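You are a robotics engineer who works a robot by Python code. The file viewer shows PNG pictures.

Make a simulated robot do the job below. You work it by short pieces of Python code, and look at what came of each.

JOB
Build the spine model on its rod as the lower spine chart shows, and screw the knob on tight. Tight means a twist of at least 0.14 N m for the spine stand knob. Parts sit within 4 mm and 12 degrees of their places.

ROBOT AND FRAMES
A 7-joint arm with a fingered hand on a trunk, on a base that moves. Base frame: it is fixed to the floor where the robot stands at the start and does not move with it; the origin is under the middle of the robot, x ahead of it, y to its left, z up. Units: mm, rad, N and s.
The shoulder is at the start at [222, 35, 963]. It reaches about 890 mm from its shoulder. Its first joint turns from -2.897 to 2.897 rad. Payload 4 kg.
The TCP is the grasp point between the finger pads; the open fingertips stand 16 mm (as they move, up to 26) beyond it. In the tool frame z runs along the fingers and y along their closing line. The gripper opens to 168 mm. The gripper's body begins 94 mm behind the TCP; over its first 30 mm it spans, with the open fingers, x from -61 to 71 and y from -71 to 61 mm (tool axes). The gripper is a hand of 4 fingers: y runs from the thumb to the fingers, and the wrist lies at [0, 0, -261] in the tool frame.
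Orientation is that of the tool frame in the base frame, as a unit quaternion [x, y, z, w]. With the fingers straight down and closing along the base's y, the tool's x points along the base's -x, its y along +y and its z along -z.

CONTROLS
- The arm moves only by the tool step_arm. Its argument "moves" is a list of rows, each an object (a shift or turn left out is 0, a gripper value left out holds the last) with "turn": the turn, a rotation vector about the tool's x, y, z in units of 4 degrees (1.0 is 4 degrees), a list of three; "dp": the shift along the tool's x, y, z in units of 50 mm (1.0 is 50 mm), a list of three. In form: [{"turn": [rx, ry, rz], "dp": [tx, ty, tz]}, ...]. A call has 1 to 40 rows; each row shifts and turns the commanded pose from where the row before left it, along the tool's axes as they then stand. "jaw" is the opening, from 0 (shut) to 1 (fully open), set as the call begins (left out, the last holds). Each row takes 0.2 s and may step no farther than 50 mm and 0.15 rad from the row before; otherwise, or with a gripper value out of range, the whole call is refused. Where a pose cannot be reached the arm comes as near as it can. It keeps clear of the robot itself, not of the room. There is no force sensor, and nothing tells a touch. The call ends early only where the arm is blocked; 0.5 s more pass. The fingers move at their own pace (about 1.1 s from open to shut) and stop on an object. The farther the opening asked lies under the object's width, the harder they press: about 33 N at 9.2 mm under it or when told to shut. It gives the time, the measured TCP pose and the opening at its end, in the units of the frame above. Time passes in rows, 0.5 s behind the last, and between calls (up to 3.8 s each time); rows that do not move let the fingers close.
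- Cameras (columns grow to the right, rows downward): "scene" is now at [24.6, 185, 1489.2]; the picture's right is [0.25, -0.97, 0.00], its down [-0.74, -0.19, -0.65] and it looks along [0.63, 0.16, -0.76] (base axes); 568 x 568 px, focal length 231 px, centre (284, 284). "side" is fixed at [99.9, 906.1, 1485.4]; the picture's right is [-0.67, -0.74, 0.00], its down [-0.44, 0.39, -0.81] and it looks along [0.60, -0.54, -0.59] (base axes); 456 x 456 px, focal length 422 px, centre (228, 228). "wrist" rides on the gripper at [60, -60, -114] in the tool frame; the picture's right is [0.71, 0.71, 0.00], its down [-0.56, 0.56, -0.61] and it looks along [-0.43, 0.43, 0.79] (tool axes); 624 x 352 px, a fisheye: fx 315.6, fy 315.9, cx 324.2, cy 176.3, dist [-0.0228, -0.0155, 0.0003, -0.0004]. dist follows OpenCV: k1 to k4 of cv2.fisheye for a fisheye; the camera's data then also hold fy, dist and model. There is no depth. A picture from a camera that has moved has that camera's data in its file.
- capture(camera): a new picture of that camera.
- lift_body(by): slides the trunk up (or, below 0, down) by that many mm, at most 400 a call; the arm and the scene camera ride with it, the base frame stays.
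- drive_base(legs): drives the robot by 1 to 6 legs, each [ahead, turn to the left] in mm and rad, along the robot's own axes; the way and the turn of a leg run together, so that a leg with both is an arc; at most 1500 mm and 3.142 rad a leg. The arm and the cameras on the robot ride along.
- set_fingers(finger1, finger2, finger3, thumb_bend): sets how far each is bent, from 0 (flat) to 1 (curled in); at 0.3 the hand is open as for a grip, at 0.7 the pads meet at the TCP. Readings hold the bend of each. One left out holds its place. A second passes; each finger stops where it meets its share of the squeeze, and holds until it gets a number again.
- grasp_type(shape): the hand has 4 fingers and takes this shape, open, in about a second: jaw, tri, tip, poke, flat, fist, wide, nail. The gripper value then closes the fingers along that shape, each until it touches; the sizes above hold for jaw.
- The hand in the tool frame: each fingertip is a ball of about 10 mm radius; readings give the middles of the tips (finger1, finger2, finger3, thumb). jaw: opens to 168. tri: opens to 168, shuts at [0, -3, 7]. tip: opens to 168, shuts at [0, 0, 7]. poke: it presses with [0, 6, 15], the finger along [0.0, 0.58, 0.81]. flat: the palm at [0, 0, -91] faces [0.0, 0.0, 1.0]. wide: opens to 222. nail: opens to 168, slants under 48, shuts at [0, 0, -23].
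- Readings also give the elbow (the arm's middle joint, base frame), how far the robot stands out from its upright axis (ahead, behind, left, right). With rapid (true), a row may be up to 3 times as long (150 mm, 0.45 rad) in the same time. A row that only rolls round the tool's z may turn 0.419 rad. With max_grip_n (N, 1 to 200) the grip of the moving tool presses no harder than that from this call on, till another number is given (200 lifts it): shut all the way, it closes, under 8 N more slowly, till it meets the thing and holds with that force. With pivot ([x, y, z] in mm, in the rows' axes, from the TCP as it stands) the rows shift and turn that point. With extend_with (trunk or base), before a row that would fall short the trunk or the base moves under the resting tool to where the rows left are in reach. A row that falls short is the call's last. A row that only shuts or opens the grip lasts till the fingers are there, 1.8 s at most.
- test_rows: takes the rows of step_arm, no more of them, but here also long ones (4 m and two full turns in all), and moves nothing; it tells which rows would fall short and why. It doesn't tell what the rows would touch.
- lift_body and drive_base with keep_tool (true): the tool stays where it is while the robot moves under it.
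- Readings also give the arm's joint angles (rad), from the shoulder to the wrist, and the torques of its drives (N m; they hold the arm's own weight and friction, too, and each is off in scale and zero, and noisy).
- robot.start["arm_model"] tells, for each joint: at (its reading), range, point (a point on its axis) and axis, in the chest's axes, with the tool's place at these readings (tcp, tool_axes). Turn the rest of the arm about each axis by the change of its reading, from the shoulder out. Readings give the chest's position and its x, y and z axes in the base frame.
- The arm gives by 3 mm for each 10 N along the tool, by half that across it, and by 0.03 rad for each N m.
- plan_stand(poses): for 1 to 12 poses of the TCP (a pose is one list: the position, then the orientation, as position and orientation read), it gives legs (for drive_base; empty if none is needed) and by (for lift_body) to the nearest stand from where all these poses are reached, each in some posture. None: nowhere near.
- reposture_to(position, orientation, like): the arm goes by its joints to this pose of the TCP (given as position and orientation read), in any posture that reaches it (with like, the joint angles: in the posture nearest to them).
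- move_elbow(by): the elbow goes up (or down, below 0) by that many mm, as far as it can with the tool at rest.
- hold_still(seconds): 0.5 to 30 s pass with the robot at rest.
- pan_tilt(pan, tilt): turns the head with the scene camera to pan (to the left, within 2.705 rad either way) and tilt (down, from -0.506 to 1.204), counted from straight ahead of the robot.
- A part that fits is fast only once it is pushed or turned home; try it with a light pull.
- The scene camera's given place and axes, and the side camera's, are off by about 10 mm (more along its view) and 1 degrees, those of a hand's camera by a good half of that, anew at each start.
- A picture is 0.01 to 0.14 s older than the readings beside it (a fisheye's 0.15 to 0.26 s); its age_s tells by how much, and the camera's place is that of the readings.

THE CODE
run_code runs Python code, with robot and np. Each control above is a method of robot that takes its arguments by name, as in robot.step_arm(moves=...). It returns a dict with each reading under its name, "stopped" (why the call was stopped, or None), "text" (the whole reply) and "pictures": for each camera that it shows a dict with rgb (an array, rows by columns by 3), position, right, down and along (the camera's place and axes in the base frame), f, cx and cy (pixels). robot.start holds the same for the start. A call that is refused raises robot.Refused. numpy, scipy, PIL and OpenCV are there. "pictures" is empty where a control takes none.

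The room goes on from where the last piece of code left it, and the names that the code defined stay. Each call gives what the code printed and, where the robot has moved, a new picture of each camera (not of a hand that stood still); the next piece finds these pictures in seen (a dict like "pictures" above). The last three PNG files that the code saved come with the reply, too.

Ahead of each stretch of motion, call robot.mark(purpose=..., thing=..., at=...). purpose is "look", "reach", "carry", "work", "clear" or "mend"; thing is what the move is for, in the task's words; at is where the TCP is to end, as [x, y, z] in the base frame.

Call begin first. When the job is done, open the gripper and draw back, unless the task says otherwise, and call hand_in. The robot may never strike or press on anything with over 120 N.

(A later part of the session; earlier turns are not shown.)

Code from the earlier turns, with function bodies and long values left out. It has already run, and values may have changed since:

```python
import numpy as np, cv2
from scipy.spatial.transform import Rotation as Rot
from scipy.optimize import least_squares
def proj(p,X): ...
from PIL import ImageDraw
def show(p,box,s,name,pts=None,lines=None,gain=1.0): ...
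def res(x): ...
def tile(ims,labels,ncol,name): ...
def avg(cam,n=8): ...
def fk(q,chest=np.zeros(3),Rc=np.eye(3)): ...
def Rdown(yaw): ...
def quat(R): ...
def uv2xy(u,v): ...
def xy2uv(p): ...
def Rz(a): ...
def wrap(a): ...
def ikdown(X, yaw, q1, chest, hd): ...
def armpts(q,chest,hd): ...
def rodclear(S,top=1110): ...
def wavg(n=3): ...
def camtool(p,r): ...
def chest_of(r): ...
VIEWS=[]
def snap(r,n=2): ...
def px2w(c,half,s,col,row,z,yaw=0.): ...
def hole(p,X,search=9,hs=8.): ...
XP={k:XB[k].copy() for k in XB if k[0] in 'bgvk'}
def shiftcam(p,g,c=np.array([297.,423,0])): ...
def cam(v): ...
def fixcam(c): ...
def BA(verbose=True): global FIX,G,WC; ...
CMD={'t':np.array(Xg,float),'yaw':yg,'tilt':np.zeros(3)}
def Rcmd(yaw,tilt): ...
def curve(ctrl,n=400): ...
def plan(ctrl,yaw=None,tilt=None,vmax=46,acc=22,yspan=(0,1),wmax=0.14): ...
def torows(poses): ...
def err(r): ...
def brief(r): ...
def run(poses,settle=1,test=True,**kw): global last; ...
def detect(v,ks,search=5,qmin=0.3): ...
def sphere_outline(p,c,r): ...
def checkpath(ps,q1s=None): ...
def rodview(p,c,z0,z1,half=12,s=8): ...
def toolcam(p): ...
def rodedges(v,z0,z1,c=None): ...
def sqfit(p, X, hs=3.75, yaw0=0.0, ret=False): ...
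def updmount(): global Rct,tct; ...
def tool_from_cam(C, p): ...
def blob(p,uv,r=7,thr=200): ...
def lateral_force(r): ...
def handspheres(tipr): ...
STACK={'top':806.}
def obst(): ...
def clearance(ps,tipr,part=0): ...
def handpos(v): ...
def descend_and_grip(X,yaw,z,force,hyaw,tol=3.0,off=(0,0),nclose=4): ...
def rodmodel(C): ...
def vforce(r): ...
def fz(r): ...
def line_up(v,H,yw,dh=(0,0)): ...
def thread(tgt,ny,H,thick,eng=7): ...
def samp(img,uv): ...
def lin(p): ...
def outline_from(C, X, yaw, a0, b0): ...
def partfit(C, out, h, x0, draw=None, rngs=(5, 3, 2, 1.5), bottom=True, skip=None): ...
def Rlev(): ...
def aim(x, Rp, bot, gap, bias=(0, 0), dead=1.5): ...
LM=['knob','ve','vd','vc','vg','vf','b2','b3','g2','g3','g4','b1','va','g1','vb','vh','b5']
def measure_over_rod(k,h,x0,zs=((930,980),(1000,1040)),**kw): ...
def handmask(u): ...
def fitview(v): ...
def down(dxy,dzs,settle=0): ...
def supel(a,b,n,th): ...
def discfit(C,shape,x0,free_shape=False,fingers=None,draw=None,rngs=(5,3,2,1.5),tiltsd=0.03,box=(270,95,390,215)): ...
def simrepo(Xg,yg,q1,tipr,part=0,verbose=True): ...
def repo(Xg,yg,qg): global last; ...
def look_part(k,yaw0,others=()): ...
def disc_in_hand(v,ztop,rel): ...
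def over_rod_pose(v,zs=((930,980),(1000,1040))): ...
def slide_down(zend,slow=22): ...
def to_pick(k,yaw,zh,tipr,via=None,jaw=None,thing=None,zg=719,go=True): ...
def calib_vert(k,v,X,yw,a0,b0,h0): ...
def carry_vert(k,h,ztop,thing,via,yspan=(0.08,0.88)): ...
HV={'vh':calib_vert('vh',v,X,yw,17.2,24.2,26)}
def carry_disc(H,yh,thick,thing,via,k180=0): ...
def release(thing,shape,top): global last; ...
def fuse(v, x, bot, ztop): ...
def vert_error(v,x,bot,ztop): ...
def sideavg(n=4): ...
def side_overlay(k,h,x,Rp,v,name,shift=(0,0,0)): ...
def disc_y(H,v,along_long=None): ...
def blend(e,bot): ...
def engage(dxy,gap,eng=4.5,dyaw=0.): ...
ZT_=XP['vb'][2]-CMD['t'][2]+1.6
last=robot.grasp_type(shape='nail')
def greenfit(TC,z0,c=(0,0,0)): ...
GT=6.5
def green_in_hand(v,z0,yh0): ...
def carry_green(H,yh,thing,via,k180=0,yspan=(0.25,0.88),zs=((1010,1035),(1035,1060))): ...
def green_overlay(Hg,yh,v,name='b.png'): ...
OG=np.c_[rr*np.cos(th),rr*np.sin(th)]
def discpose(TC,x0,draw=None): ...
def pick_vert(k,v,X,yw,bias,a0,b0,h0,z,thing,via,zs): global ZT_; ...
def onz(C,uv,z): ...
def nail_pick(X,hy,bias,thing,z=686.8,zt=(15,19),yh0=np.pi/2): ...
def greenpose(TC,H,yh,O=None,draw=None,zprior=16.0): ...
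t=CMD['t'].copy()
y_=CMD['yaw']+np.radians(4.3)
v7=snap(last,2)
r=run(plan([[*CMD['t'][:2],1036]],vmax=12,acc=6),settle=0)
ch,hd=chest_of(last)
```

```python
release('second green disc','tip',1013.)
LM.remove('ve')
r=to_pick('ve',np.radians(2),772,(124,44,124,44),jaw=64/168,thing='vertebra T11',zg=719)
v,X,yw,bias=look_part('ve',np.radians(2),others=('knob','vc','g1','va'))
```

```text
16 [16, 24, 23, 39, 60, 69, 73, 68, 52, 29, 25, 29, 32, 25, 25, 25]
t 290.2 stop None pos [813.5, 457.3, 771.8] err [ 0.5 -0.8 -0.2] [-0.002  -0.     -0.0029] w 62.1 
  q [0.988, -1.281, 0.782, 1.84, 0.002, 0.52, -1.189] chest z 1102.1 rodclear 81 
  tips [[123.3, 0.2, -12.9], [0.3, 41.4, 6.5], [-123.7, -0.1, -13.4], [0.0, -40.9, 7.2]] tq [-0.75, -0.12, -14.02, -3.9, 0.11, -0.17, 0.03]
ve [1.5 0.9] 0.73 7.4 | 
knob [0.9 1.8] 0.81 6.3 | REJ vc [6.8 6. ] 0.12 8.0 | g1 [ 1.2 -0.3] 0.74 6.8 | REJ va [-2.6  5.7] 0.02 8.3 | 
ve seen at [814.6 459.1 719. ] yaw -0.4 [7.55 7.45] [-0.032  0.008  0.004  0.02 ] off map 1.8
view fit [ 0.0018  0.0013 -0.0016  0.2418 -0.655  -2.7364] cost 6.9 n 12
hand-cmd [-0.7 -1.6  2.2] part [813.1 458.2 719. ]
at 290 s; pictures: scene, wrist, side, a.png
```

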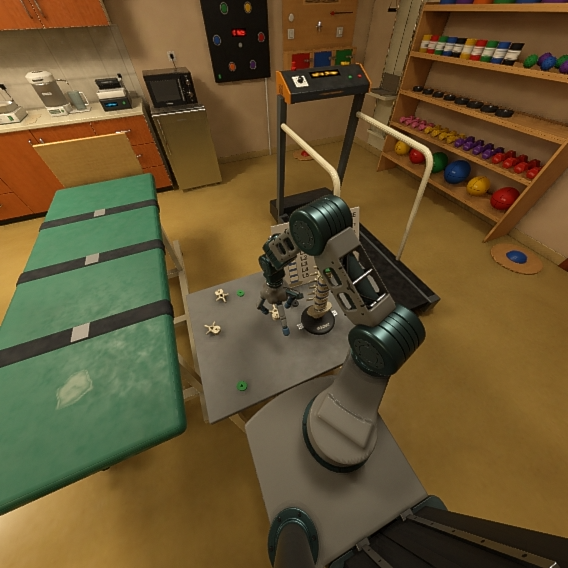

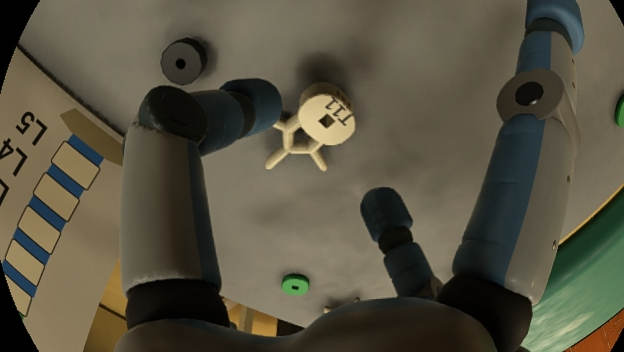

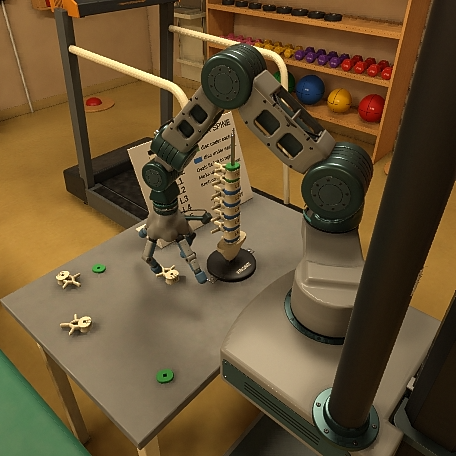

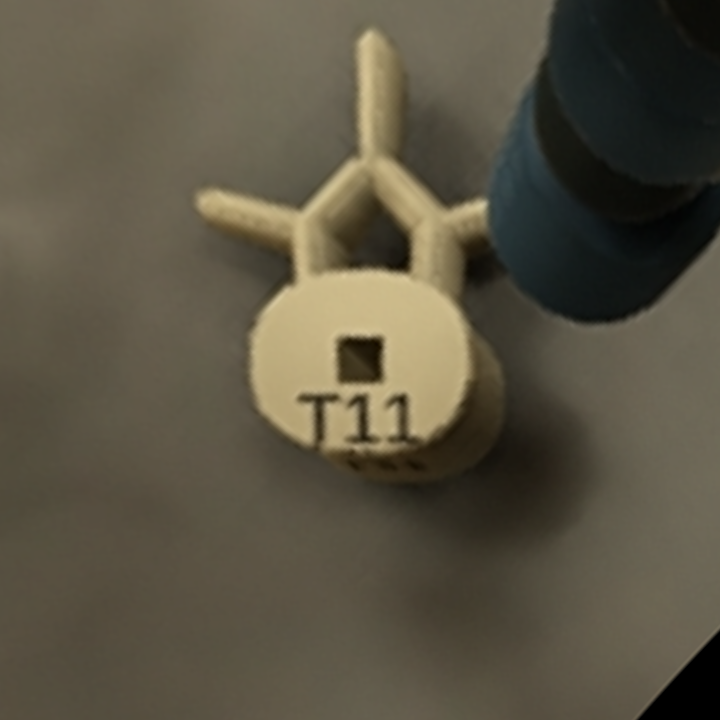

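```python
bias[2]=0
v,x,Rp,bot,bias,e=pick_vert('ve',v,X,yw,bias,15.3,18.4,21.3,719.3,'vertebra T11',[[812,450,1130],[785,380,1205]],((1035,1050),(1050,1065)))
detect(v,['vc','va'],search=4,qmin=0.45); fitview(v)
bf=fuse(v,x,bot,ZT_); e=vert_error(v,x,bot,ZT_); c=blend(e,bf)
Rw,tw=handpos(v); side_overlay('ve',HV['ve'],x,Rp,v,'b.png',shift=Rw@(bf-bot))
```

```text
outline back 15.1 front 15.1 half-width 18.3, med res 0.15
height 22.1 [ 0.038  0.018 -0.003]
t 291.6 stop None pos [813.9, 458.2, 719.5] err [ 0.1 -2.1  0.2] [0.     0.     0.0017] w 62.1 
  q [0.953, -1.248, 0.941, 1.796, 0.002, 0.407, -1.154] chest z 1102.0 rodclear 78 
  tips [[123.3, 0.2, -12.9], [0.3, 41.4, 6.5], [-123.7, -0.1, -13.4], [0.0, -40.9, 7.2]] tq [-0.46, -0.06, -14.86, -3.15, 0.08, -0.16, -0.04]
before closing: part [ 1.6 -0.9] 0.76 7.4
t 294.1 stop None pos [812.7, 458.1, 718.7] err [-1.1 -2.2 -0.6] [0.     0.     0.0017] w 33.8 
  q [0.955, -1.25, 0.939, 1.799, 0.002, 0.403, -1.155] chest z 1102.0 rodclear 77 
  tips [[99.2, -0.3, 4.9], [0.4, 27.3, 5.8], [-100.3, -0.2, 3.9], [0.0, -23.0, 5.4]] tq [-0.71, 0.16, -14.78, -3.43, 0.04, -0.11, -0.01]
outline back 14.9 front 14.6 half-width 17.9, med res 0.15
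top [2.42 2.19 2.23] bottom [  1.57   1.72 -19.46] rot deg [-1.2  2.2  0.1] med res 0.16 n 162 bottom res -0.02
depth: y 1.95 vs fingers 0.85, z 2.2 vs grasp 1.3 -> scale -0.0051
17 [30, 30, 29, 27, 27, 34, 45, 46, 65, 85, 87, 93, 83]
t 298.0 stop None pos [751.6, 296.4, 1131.1] err [-0.  -0.7 -0.9] [ 0.0018  0.0041 -0.0051] w 33.5 
  q [1.114, -1.004, -0.063, 1.667, -0.04, 1.539, -1.634] chest z 1102.0 rodclear 162 
  tips [[97.1, -0.4, 4.5], [0.4, 27.3, 5.8], [-96.7, 0.3, 4.8], [0.0, -24.2, 5.6]] tq [-0.72, -0.3, -8.28, -6.69, 0.07, -0.03, -0.05]
REJ knob [-2.5 -4.9] 0.15 5.8 | 
view fit [ 0.      0.0002  0.      0.1704 -0.0012 -0.0003] cost 0.2 n 8
top [2.9  1.51 2.18] bottom [  1.99   1.32 -19.51] rot deg [-0.5  2.4  0.8] med res 0.19 n 161 bottom res 0.05
hand-cmd [-1.3 -0.6 -0.4] mouth-tip [0.24 0.15 4.82] part rot [-0.4  2.6  0.4]
REJ vc [ 0.  -0.3] 0.42 7.1 | va [ 0.7 -1.1] 0.46 7.0 | 
view fit [-0.0002  0.0015 -0.0004 -0.0545  0.0541 -0.0213] cost 0.9 n 10
depth: y 1.41 vs fingers 0.25, z 2.2 vs grasp 1.3 -> scale -0.0057
depth: y 1.41 vs fingers 0.25, z 2.2 vs grasp 1.3 -> scale -0.0057
fused mouth-tip [-0.03 -0.41  5.67]
open-loop [ 0.37 -0.36] view [-0.03 -0.41] -> [ 0.21 -0.38]
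at 298 s; pictures: scene, wrist, side, a.png, b.png
```

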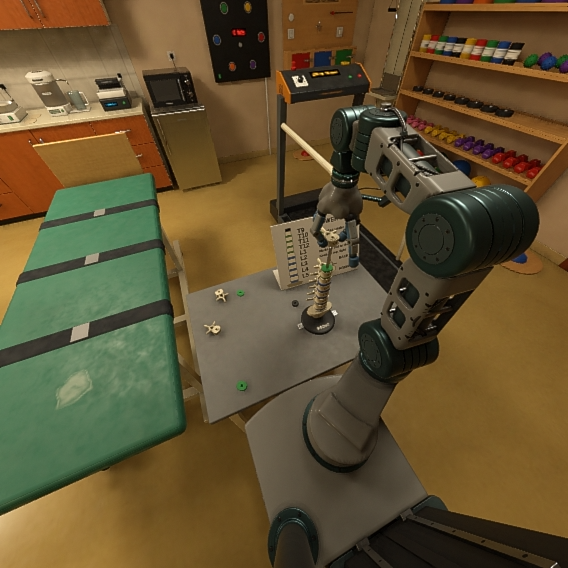

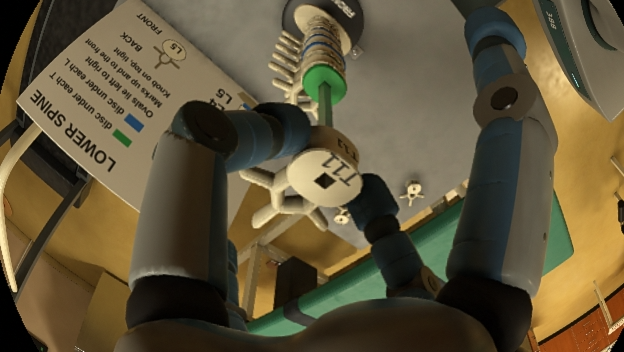

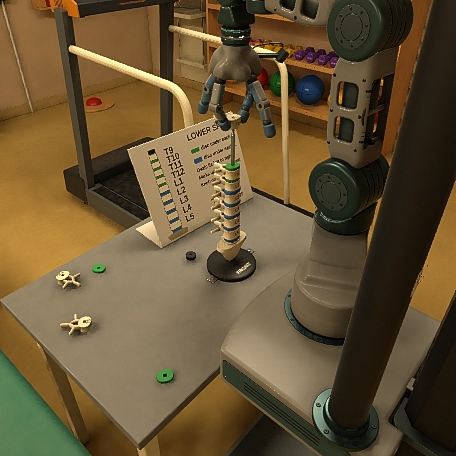

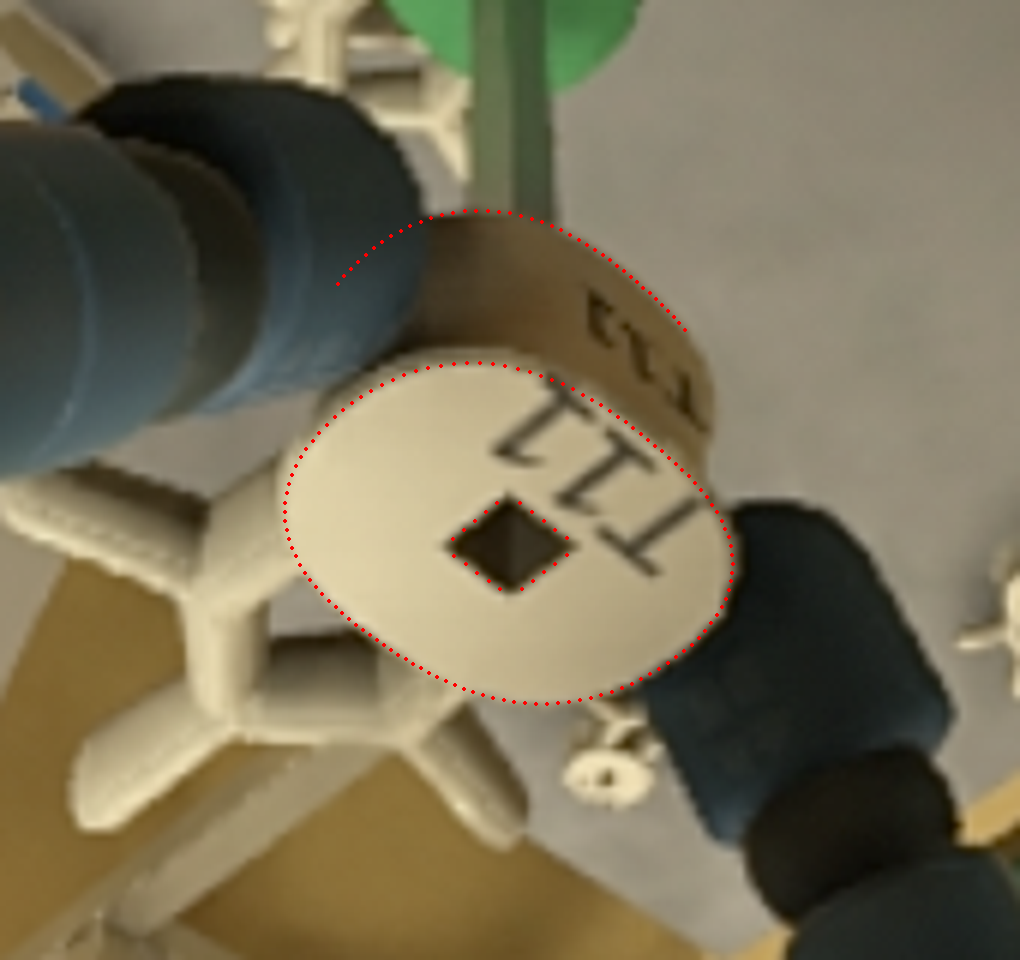

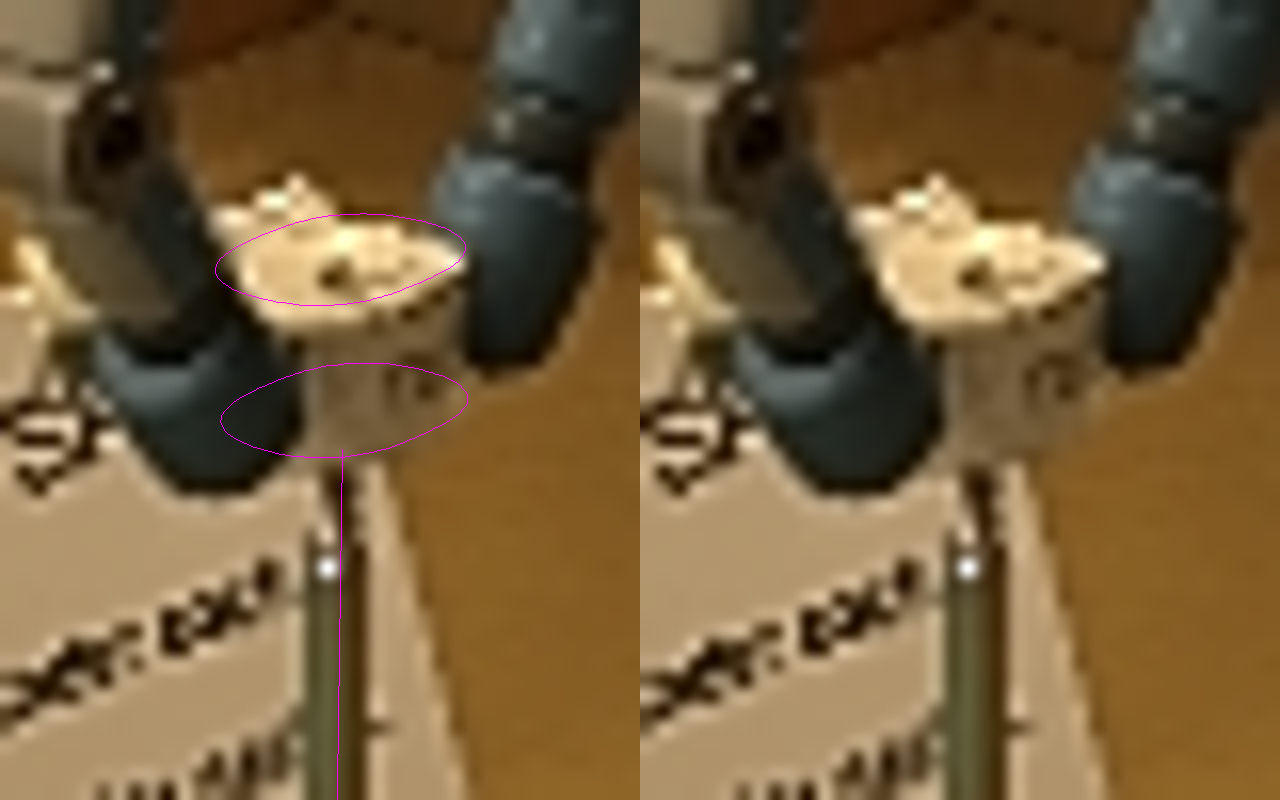

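```python
C=cam(v)
for z in (1008,1013,1018): print(z,proj(C,[[*XP['tip'][:2],z]])[0].round(1))
ok=engage(-c,5.6,4.5,np.radians(-0.4)); print(ok)
if ok: r=slide_down(1040,27)
show(sideavg(),(202,130,262,200),12,'b.png')
```

```text
1008 [323.7  82. ]
1013 [323.7  84.2]
1018 [323.8  86.5]
t 299.3 stop None pos [751.3, 295.8, 1122.8] err [-0.1 -1.7  0.9] [-0.0002  0.004   0.0019] w 33.5 
  q [1.119, -1.023, -0.065, 1.702, 0.009, 1.506, -1.67] chest z 1102.0 rodclear 153 
  tips [[97.1, -0.4, 4.5], [0.4, 27.3, 5.8], [-96.7, 0.3, 4.8], [0.1, -22.6, 5.8]] tq [-0.49, 0.28, -7.66, -6.32, 0.02, -0.21, -0.01]
side [-0.4  0.4] up 1.1
True
t 301.3 stop None pos [751.2, 296.4, 1096.3] err [-0.2 -1.1 -0.2] [-0.0002  0.004   0.0019] w 33.5 
  q [1.133, -1.04, -0.059, 1.785, 0.002, 1.417, -1.66] chest z 1102.0 rodclear 127 
  tips [[97.1, -0.4, 4.5], [0.4, 27.3, 5.8], [-96.7, 0.3, 4.8], [0.1, -22.6, 5.8]] tq [-0.07, 0.16, -8.24, -6.33, 0.15, -0.07, -0.01]
side [0.1 1.2] up -0.5
t 302.8 stop None pos [751.5, 296.3, 1040.8] err [ 0.1 -1.4  0.8] [-0.0003  0.006   0.0039] w 33.4 
  q [1.15, -1.061, -0.019, 1.937, 0.0, 1.225, -1.655] chest z 1102.0 rodclear 71 
  tips [[97.1, -0.4, 4.5], [0.4, 27.3, 5.8], [-96.7, 0.3, 4.8], [-0.2, -24.1, 5.9]] tq [-0.37, 0.27, -8.6, -6.81, 0.11, -0.78, 0.03]
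side [-2.5  0.7] up -0.5
at 303 s; pictures: scene, wrist, side, b.png
```

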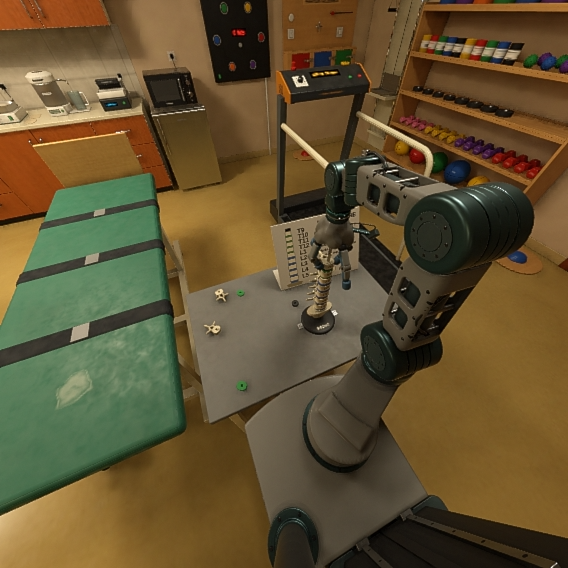

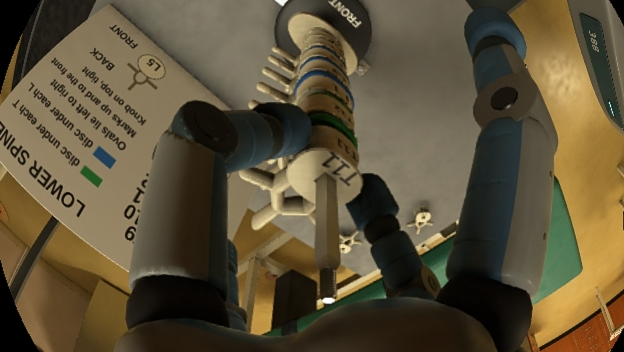

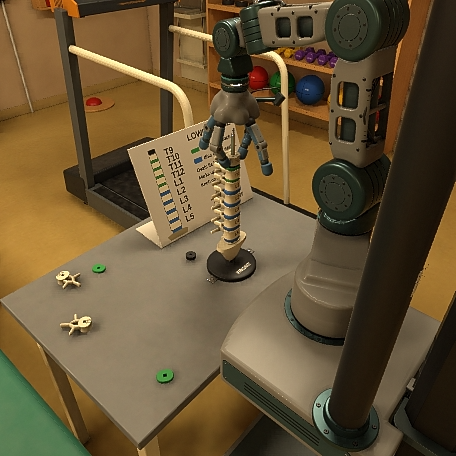

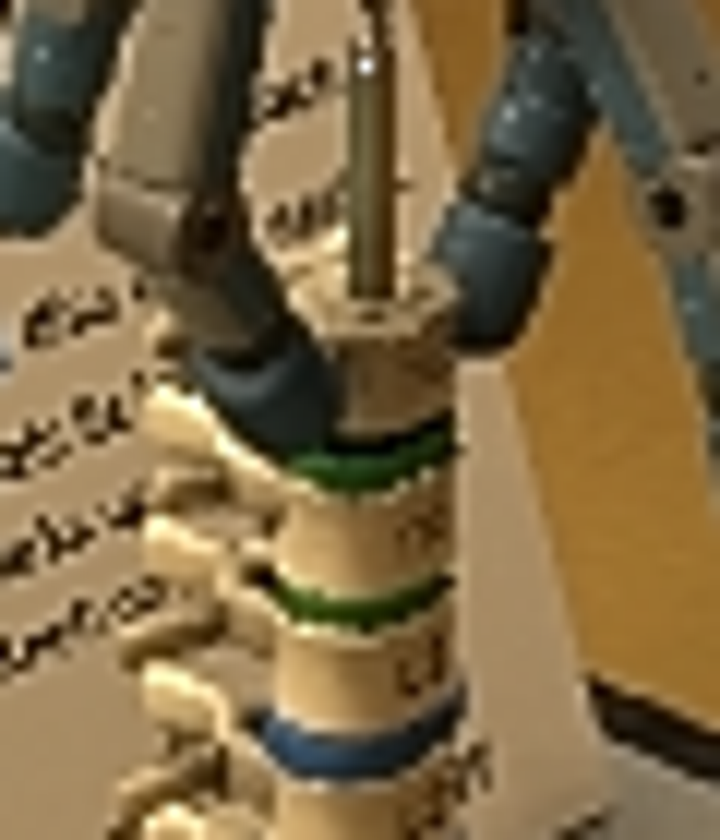

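```python
release('vertebra T11','nail',1035.)
LM.remove('g2')
r=to_pick('g2',np.radians(-114),725,(124,44,124,44),jaw=42/168,thing='third green disc',zg=688)
v,X,yw,bias=look_part('g2',np.radians(-26))
```

```text
22 [7, 14, 25, 34, 52, 66, 84, 92, 90, 95, 100, 112, 132, 159, 185, 210, 231, 244, 253, 261, 264, 266]
Traceback (most recent call last):
  File "code124", line 4, in <module>
    r=to_pick('g2',np.radians(-114),725,(124,44,124,44),jaw=42/168,thing='third green disc',zg=688)
  File "code59", line 8, in to_pick
    if min(c)<12: raise RuntimeError('too close')
                  ^^^^^^^^^^^^^^^^^^^^^^^^^^^^^^^
RuntimeError: too close
at 304 s; pictures: scene, wrist, side
```

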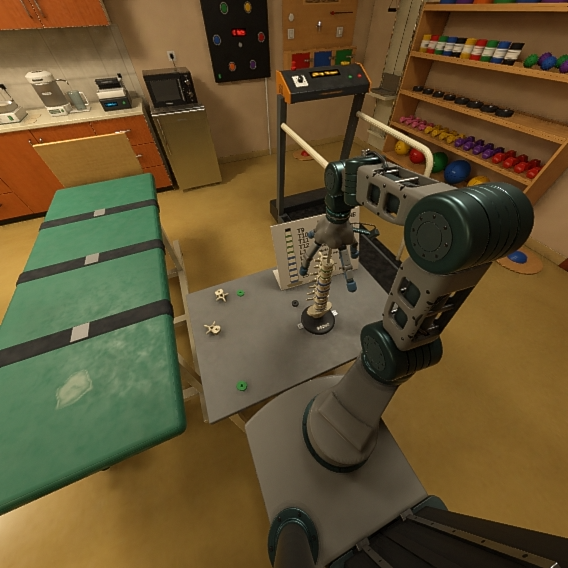

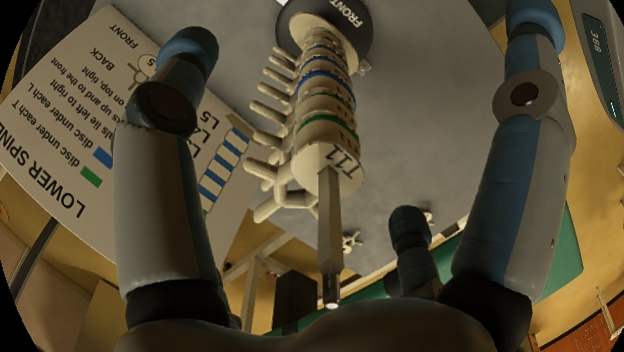

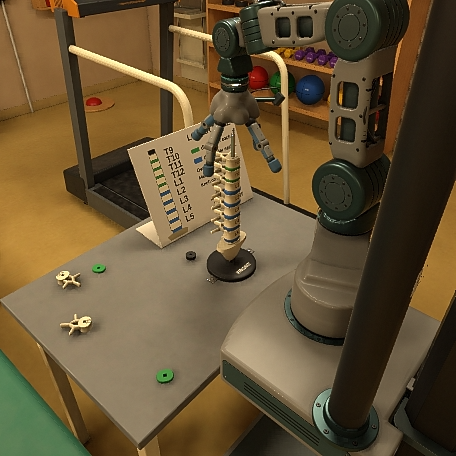

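```python
def to_pick(k,yaw,zh,tipr,via=None,jaw=None,thing=None,zg=719,go=True,**kw):
    t=CMD['t']; h=XP[k]; d=(h[:2]-t[:2]); L=np.linalg.norm(d); u=d/L
    mid=t[:2]+u*min(150,L*0.8) if via is None else np.array(via,float)
    ps=plan([[t[0],t[1],1150],[*(t[:2]+u*25),1195],[*mid,1160],[h[0],h[1],1000],[h[0],h[1],zh]],yaw=yaw,yspan=(0.12,0.92),acc=20)
    c=clearance(ps[:2],(114,88,114,88))+clearance(ps,tipr)[2:]; print(len(ps),c)
    if min(c)<12: raise RuntimeError('too close')
    if go:
        robot.mark(purpose='reach',thing=thing,at=[float(h[0]),float(h[1]),zg]); return run(ps,settle=1,jaw=jaw,**kw)
    return ps
r=to_pick('g2',np.radians(-114),725,(124,44,124,44),jaw=42/168,thing='third green disc',zg=688)
v,X,yw,bias=look_part('g2',np.radians(-26))
```

```text
22 [27, 41, 25, 34, 52, 66, 84, 92, 90, 95, 100, 112, 132, 159, 185, 210, 231, 244, 253, 261, 264, 266]
t 308.5 stop None pos [579.0, 645.1, 723.9] err [ 0.8 -0.8 -1.1] [-0.0039  0.0023 -0.0042] w 41.0 
  q [0.295, -1.506, 0.742, 2.354, 0.0, 0.047, 1.754] chest z 1100.6 rodclear 180 
  tips [[124.2, -0.2, -13.5], [-0.2, 30.0, -23.3], [-124.7, 0.0, -12.7], [0.3, -29.2, -22.7]] tq [-0.24, 0.13, -11.64, -1.06, -0.13, -0.23, -0.04]
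g2 [ 0.1 -0.8] 0.76 7.2 | 

g2 seen at [578.1 645.  705.4] yaw -26.9 [7.35 7.37] [ 0.009  0.014 -0.024  0.   ] off map 0.9
view fit [ 0.0004  0.0002  0.      0.1883 -0.5613 -0.0403] cost 0.5 n 8
hand-cmd [ 0.2 -2.8 -1.9] part [578.  645.8 705.4]
at 309 s; pictures: scene, wrist, side, a.png
```

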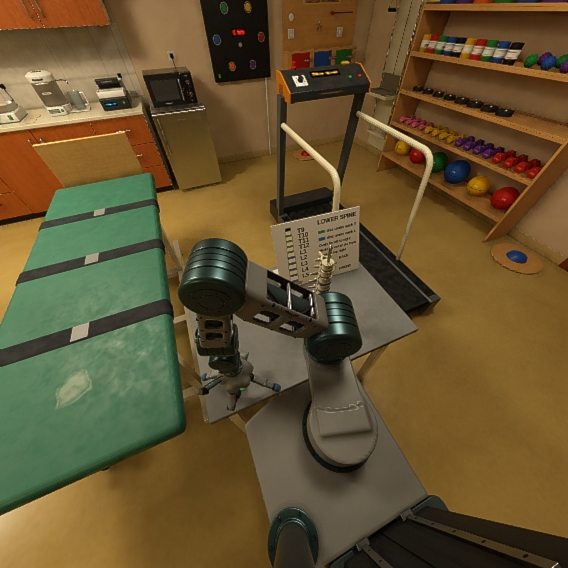

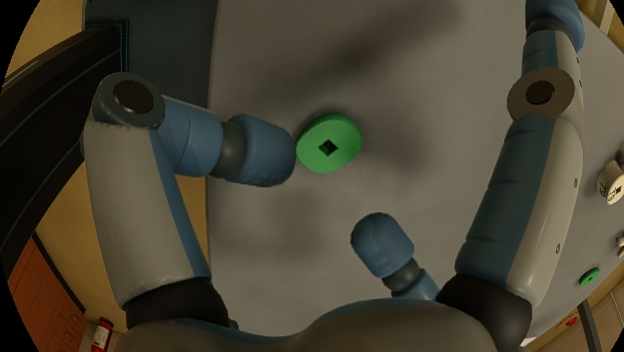

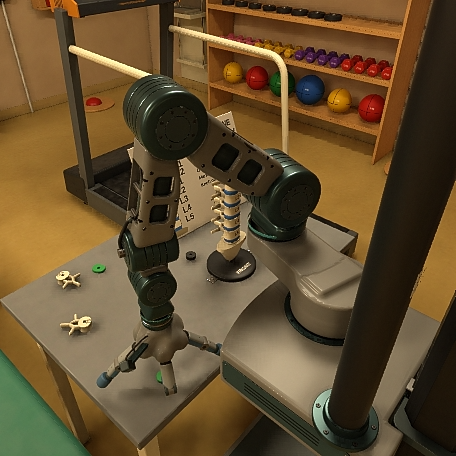

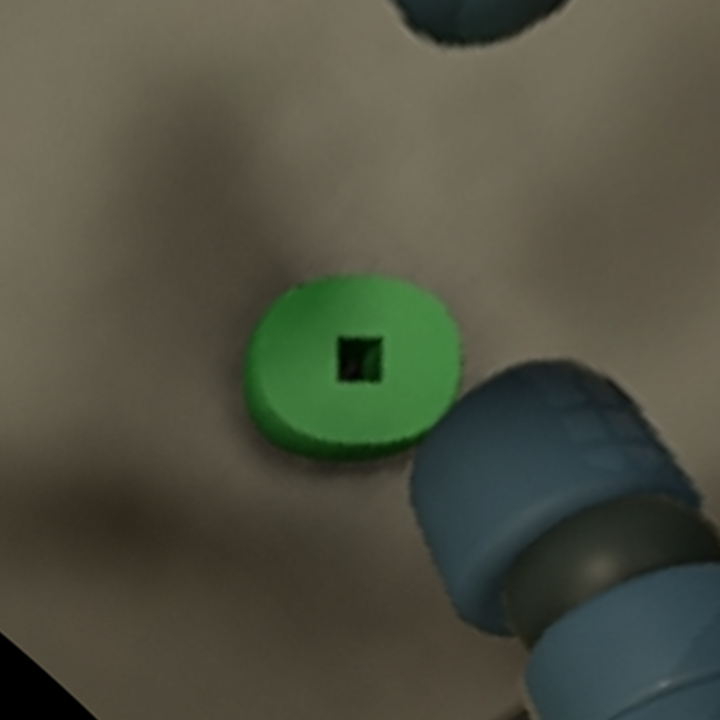

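```python
H,yh=nail_pick(X,np.radians(-113),bias,'third green disc',z=687.2,yh0=np.radians(86)); Hg=H.copy(); t=CMD['t']
v,H,yh,e,ye=carry_green(H,yh,'third green disc',[[t[0],t[1],900],[600,590,1110],[690,410,1178]],zs=((1050,1061),(1061,1072)))
detect(v,['va'],search=4,qmin=0.45); fitview(v); Rw,tw=handpos(v); e=Rw@(H-[0,0,GT])+tw-XP['tip']
c=blend(e,H-[0,0,GT]); xg,bg=greenpose(toolcam(v['p']),H,yh); green_overlay(H,yh,v)
```

```text
t 310.6 stop None pos [580.0, 645.9, 692.4] err [ 1.2 -1.3  5.2] [ 0.0028 -0.0006 -0.0045] w 41.0 
  q [0.286, -1.492, 0.88, 2.292, 0.0, -0.031, 1.733] chest z 1100.4 rodclear 182 
  tips [[125.5, 0.6, -13.8], [-0.2, 30.0, -23.3], [-125.4, 0.2, -15.5], [0.3, -29.2, -22.7]] tq [-1.2, 0.27, -7.87, -0.57, -0.23, -0.35, -0.02]
up 18.5 disc at z=16: [-0.5 -1.9 16. ] 86.8 [7.43 7.41] 0.77
t 312.2 stop None pos [580.0, 646.2, 692.4] err [ 1.2 -1.   5.2] [ 0.0028 -0.0006 -0.0045] w 21.3 
  q [0.286, -1.492, 0.878, 2.292, 0.0, -0.03, 1.731] chest z 1100.4 rodclear 182 
  tips [[126.0, 0.0, -15.0], [0.1, 19.5, -23.2], [-125.4, 0.2, -15.5], [-0.1, -19.4, -24.5]] tq [-0.69, 0.11, -7.76, -0.42, -0.22, -0.19, -0.02]
green in hand [-0.52 -1.34 16.2 ] -> [-0.32 -1.14 15.88] yaw 86.2 [7.33 7.42] fingers -1.25 q 0.75
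t 313.7 stop None pos [580.7, 647.4, 722.7] err [ 1.9  0.2 -2.5] [-0.0017 -0.0011 -0.0072] w 21.2 
  q [0.286, -1.491, 0.74, 2.356, 0.0, 0.045, 1.73] chest z 1099.7 rodclear 180 
  tips [[104.1, 0.2, 2.7], [0.1, 19.5, -23.2], [-105.7, 0.0, 1.6], [-0.1, -19.4, -24.5]] tq [-1.17, -0.43, -11.53, -1.08, -0.06, -0.06, 0.02]
green in hand [-0.72 -1.34 16.2 ] -> [-0.55 -1.16 15.91] yaw 86.4 [7.28 7.51] fingers -1.25 q 0.71
19 [270, 269, 268, 271, 279, 270, 253, 231, 209, 186, 159, 126, 97, 80, 77] yaw -79.6
t 318.1 stop None pos [752.8, 297.5, 1103.9] err [-0.2 -0.1  0.1] [ 0.0003 -0.0028 -0.0056] w 20.4 
  q [1.112, -1.014, -0.07, 1.768, 0.005, 1.442, -0.159] chest z 1099.6 rodclear 133 
  tips [[102.4, 0.4, 3.1], [0.1, 19.5, -23.2], [-101.9, 0.0, 2.7], [-0.1, -19.4, -24.5]] tq [-0.83, -0.16, -8.11, -6.23, 0.08, -0.16, -0.06]
knob [ 0.5 -0.5] 0.71 6.0 | 
view fit [ 0.0007  0.0006  0.0004 -0.4923 -0.1292 -0.1664] cost 1.0 n 10
green in hand [-1.11 -1.26 15.91] -> [-1.02 -1.17 15.77] yaw 86.1 [7.44 7.43] fingers -1.25 q 0.69
hand-cmd [-1.8 -1.  -0.4] mouth-tip [-1.96 -0.53  5.44] yaw err -0.6
va [1.1 0.6] 0.69 6.8 | 
view fit [ 0.0007  0.0004 -0.0007 -0.4328 -0.2284 -0.0389] cost 1.6 n 12
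open-loop [-1.06 -0.21] view [-1.94 -0.5 ] -> [-1.41 -0.32]
green top [-1.35 -1.68 16.17] bottom [-1.31 -1.65  9.67] tilt/yaw [ 0.2 -0.4 87.6] res 0.11
at 318 s; pictures: scene, wrist, side, a.png, b.png
```

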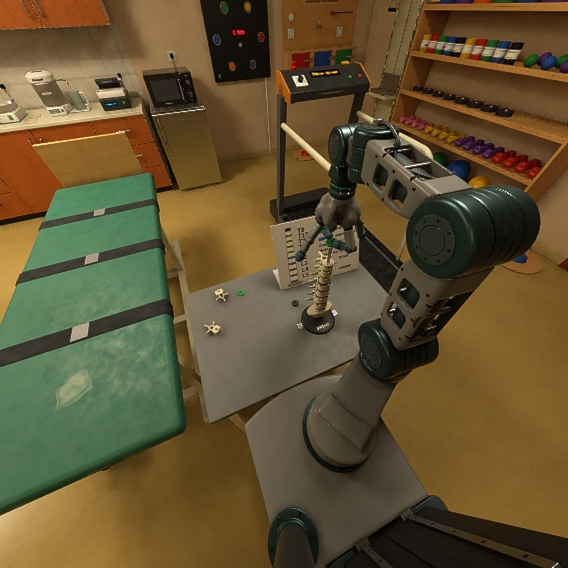

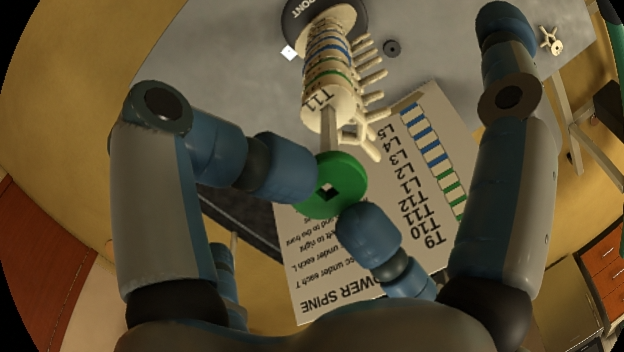

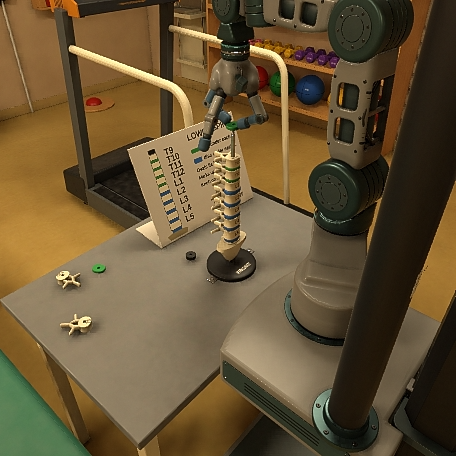

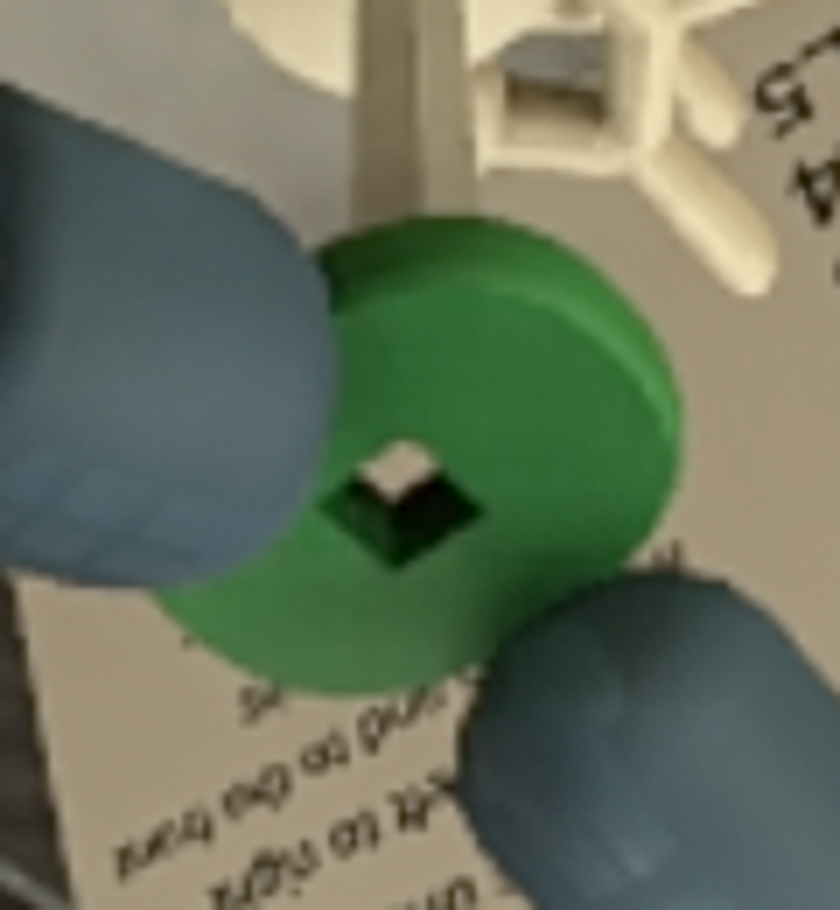

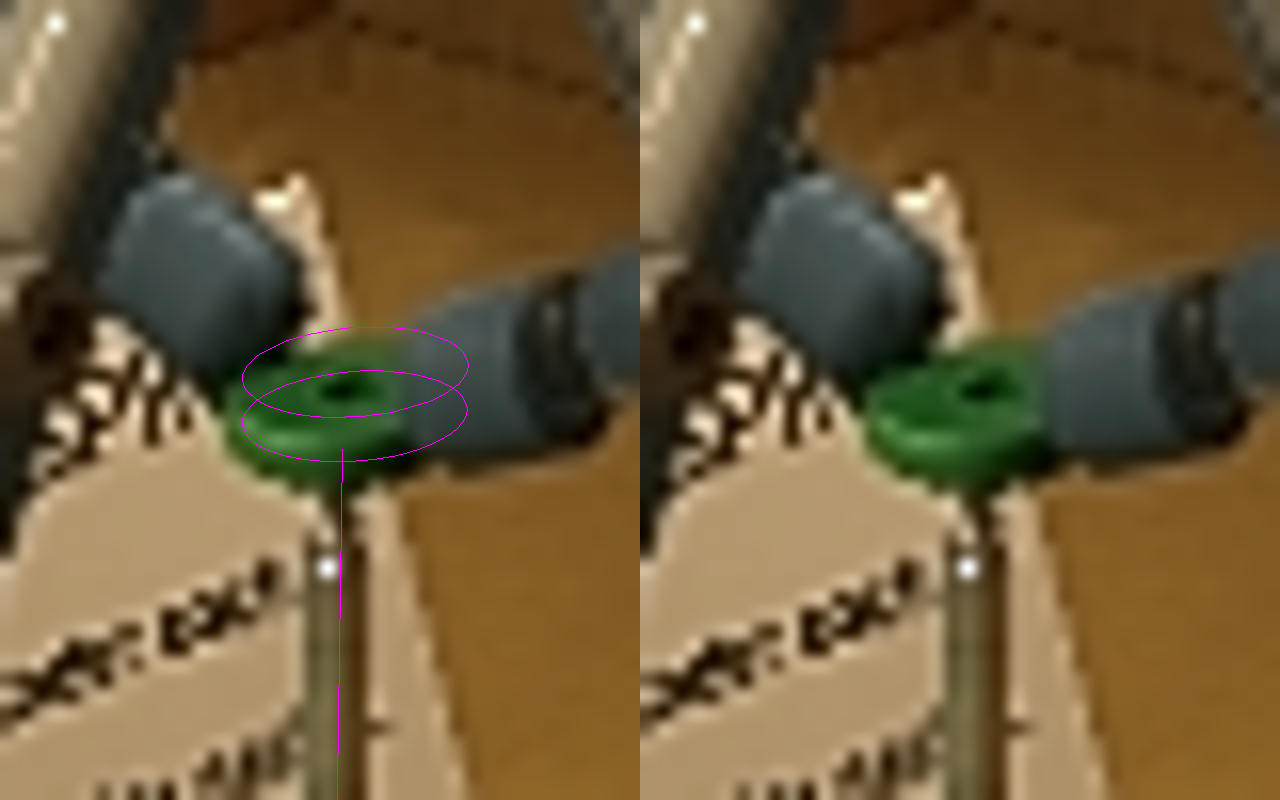

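```python
t=CMD['t'].copy(); y_=CMD['yaw']+np.radians(0.4)
r=run([(t+[1.4,0.9,-d],y_,CMD['tilt']) for d in (0.5,2,3.8,5.5,7.2,9,11,13)],settle=0); print('side',lateral_force(r),'up',fz(r))
v7=snap(last,2); show(v7['p'],(270,120,390,250),7,'a.png',gain=1.4)
```

```text
t 320.1 stop None pos [753.4, 297.3, 1089.8] err [-1.  -1.2 -1. ] [-0.0013 -0.0015 -0.0028] w 20.6 
  q [1.114, -1.019, -0.061, 1.801, 0.003, 1.398, -0.166] chest z 1099.6 rodclear 121 
  tips [[102.4, 0.4, 3.1], [0.1, 18.5, -24.4], [-102.6, 0.5, 1.6], [-0.1, -19.4, -24.5]] tq [-0.52, 0.11, -7.59, -6.64, -0.08, -0.46, 0.03]
side [-1.3 -0.3] up 1.5
at 320 s; pictures: scene, wrist, side, a.png
```

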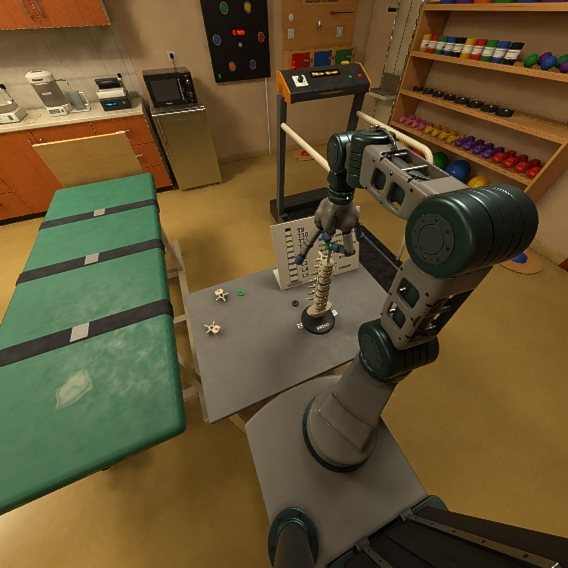

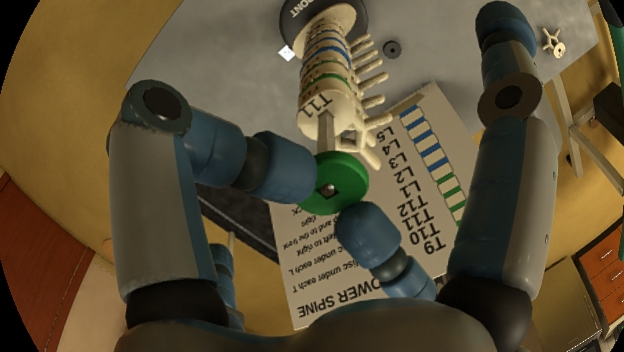

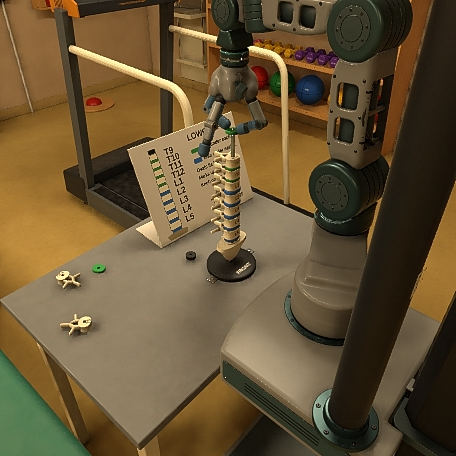

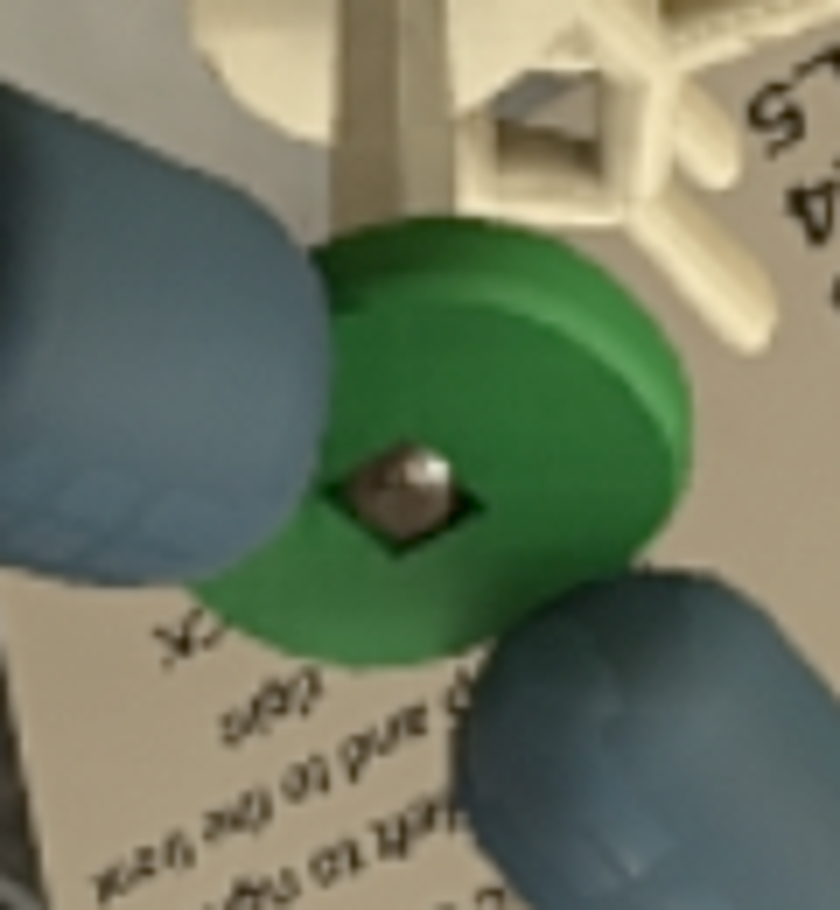

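```python
r=down((-0.5,0.6),list(np.arange(1.5,18.1,1.8)),settle=0)
assert fz(r)<4
r=run(plan([[*CMD['t'][:2],1052]],vmax=9,acc=5),settle=0); print('side',lateral_force(r),'up',fz(r))
ch,hd=chest_of(last); print(ch)
for cz in (ch[2],ch[2]-60):
  print([(q1,q.round(2).tolist()) for q1 in (-0.6,-0.2,0.2,0.4) for q in [ikdown([1002.5,677.6,719],np.radians(-160),q1,np.r_[ch[:2],cz],hd)] if q is not None])
STACK['top']=1042.
for yg in (-160,20):
  ps=to_pick('va',np.radians(yg),772,(124,44,124,44),go=False)
  ps2=ps+[(np.array([*XP['va'][:2],z]),np.radians(yg),np.zeros(3)) for z in (745,719)]
  print(robot.test_rows(moves=torows(ps2))['text'])
```

```text
t 322.4 stop None pos [753.3, 298.1, 1074.3] err [-0.6 -1.   1.2] [-0.0013 -0.0015 -0.0028] w 19.9 
  q [1.121, -1.028, -0.054, 1.852, 0.003, 1.342, -0.162] chest z 1099.6 rodclear 104 
  tips [[102.4, 0.4, 3.1], [0.1, 18.5, -24.4], [-103.1, 0.0, 3.1], [-0.1, -19.4, -24.5]] tq [-0.44, 0.34, -7.57, -6.73, 0.09, -0.96, 0.0]
side [-3.2  0.8] up 1.8
t 323.7 stop None pos [753.6, 298.7, 1052.7] err [-0.3 -0.4  0.7] [ 0.      0.     -0.0041] w 20.2 
  q [1.126, -1.037, -0.04, 1.913, 0.002, 1.267, -0.155] chest z 1099.6 rodclear 82 
  tips [[102.4, 0.4, 3.1], [0.1, 18.5, -24.4], [-103.1, 0.0, 3.1], [-0.1, -19.4, -24.5]] tq [-1.38, -0.28, -8.07, -6.49, -0.19, -0.47, 0.02]
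side [-1.3 -1.3] up 0.5
[ 295.9  422.5 1099.6]
[(-0.2, [-0.2, -0.06, 1.43, 0.69, 0.0, 1.02, 1.61])]
[(-0.6, [-0.6, 0.46, 1.35, 0.64, 0.0, 1.16, 1.49]), (-0.2, [-0.2, -0.06, 1.25, 0.84, 0.0, 1.06, 1.61]), (0.2, [0.2, -0.58, 1.45, 0.44, 0.0, 1.25, 1.73])]
20 [24, 38, 24, 46, 68, 86, 76, 77, 91, 103, 117, 140, 152, 155, 164, 174, 182, 189, 194, 196]
every row is in reach
fingertips at the last pose, as now bent (base frame): [[1100.0, 711.0, 716.0], [1010.0, 658.0, 743.0], [907.0, 641.0, 716.0], [997.0, 694.0, 743.0]]
20 [24, 38, 24, 45, 62, 74, 94, 115, 130, 127, 123, 132, 156, 160, 161, 168, 177, 172, 171, 170]
every row is in reach
fingertips at the last pose, as now bent (base frame): [[906.0, 641.0, 716.0], [997.0, 694.0, 743.0], [1099.0, 711.0, 716.0], [1010.0, 658.0, 743.0]]
at 324 s; pictures: scene, wrist, side
```

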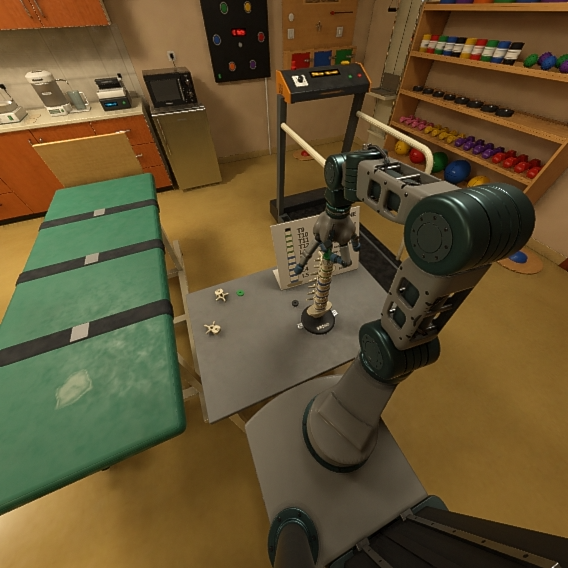

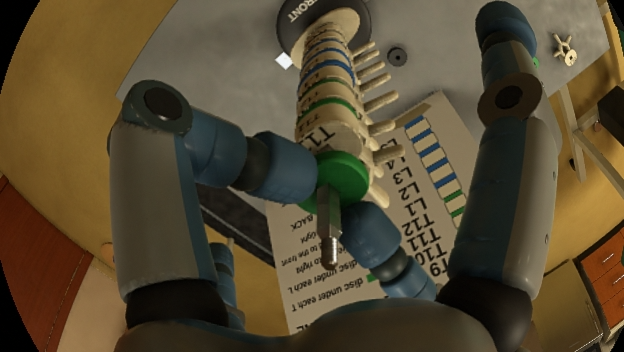

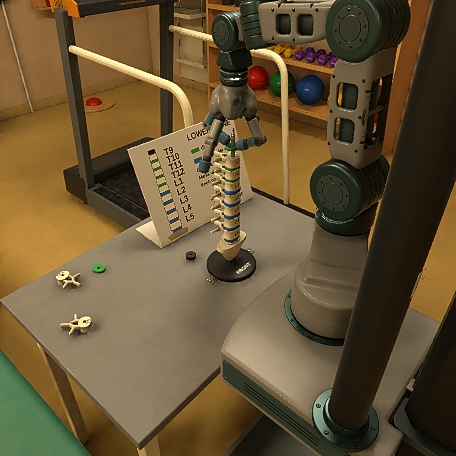

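```python
release('third green disc','tip',1042.)
LM.remove('va')
r=to_pick('va',np.radians(-160),772,(124,44,124,44),jaw=62/168,thing='vertebra T10',zg=719)
v,X,yw,bias=look_part('va',np.radians(-160),others=('g1','vc'))
```

```text
20 [24, 38, 24, 46, 68, 86, 76, 77, 91, 103, 117, 140, 152, 155, 164, 174, 182, 189, 194, 196]
t 329.3 stop None pos [1002.9, 677.3, 771.9] err [ 0.4 -0.3 -0.1] [-0.001   0.0059  0.0006] w 62.0 
  q [0.019, -0.344, 1.321, 0.721, -0.003, 1.101, 1.667] chest z 1100.1 rodclear 174 
  tips [[123.1, -0.5, -12.8], [-0.2, 40.2, 6.6], [-123.7, -0.2, -12.6], [-0.5, -41.0, 7.3]] tq [-0.81, 0.11, -18.92, -6.19, 0.02, -0.22, -0.01]
va [0.  1.4] 0.6 7.5 | 
g1 [-0.3  1.5] 0.8 7.2 | vc [-1.6  1.3] 0.56 7.2 | 
va seen at [1002.2  678.8  718.6] yaw -159.8 [7.46 7.48] [ 0.014 -0.007  0.001 -0.006] off map 1.2
view fit [-0.0007  0.0026  0.0015  0.145   0.7099  1.1478] cost 4.7 n 12
hand-cmd [-2.  -3.1 -0.6] part [1002.3  677.4  718.6]
at 329 s; pictures: scene, wrist, side, a.png
```

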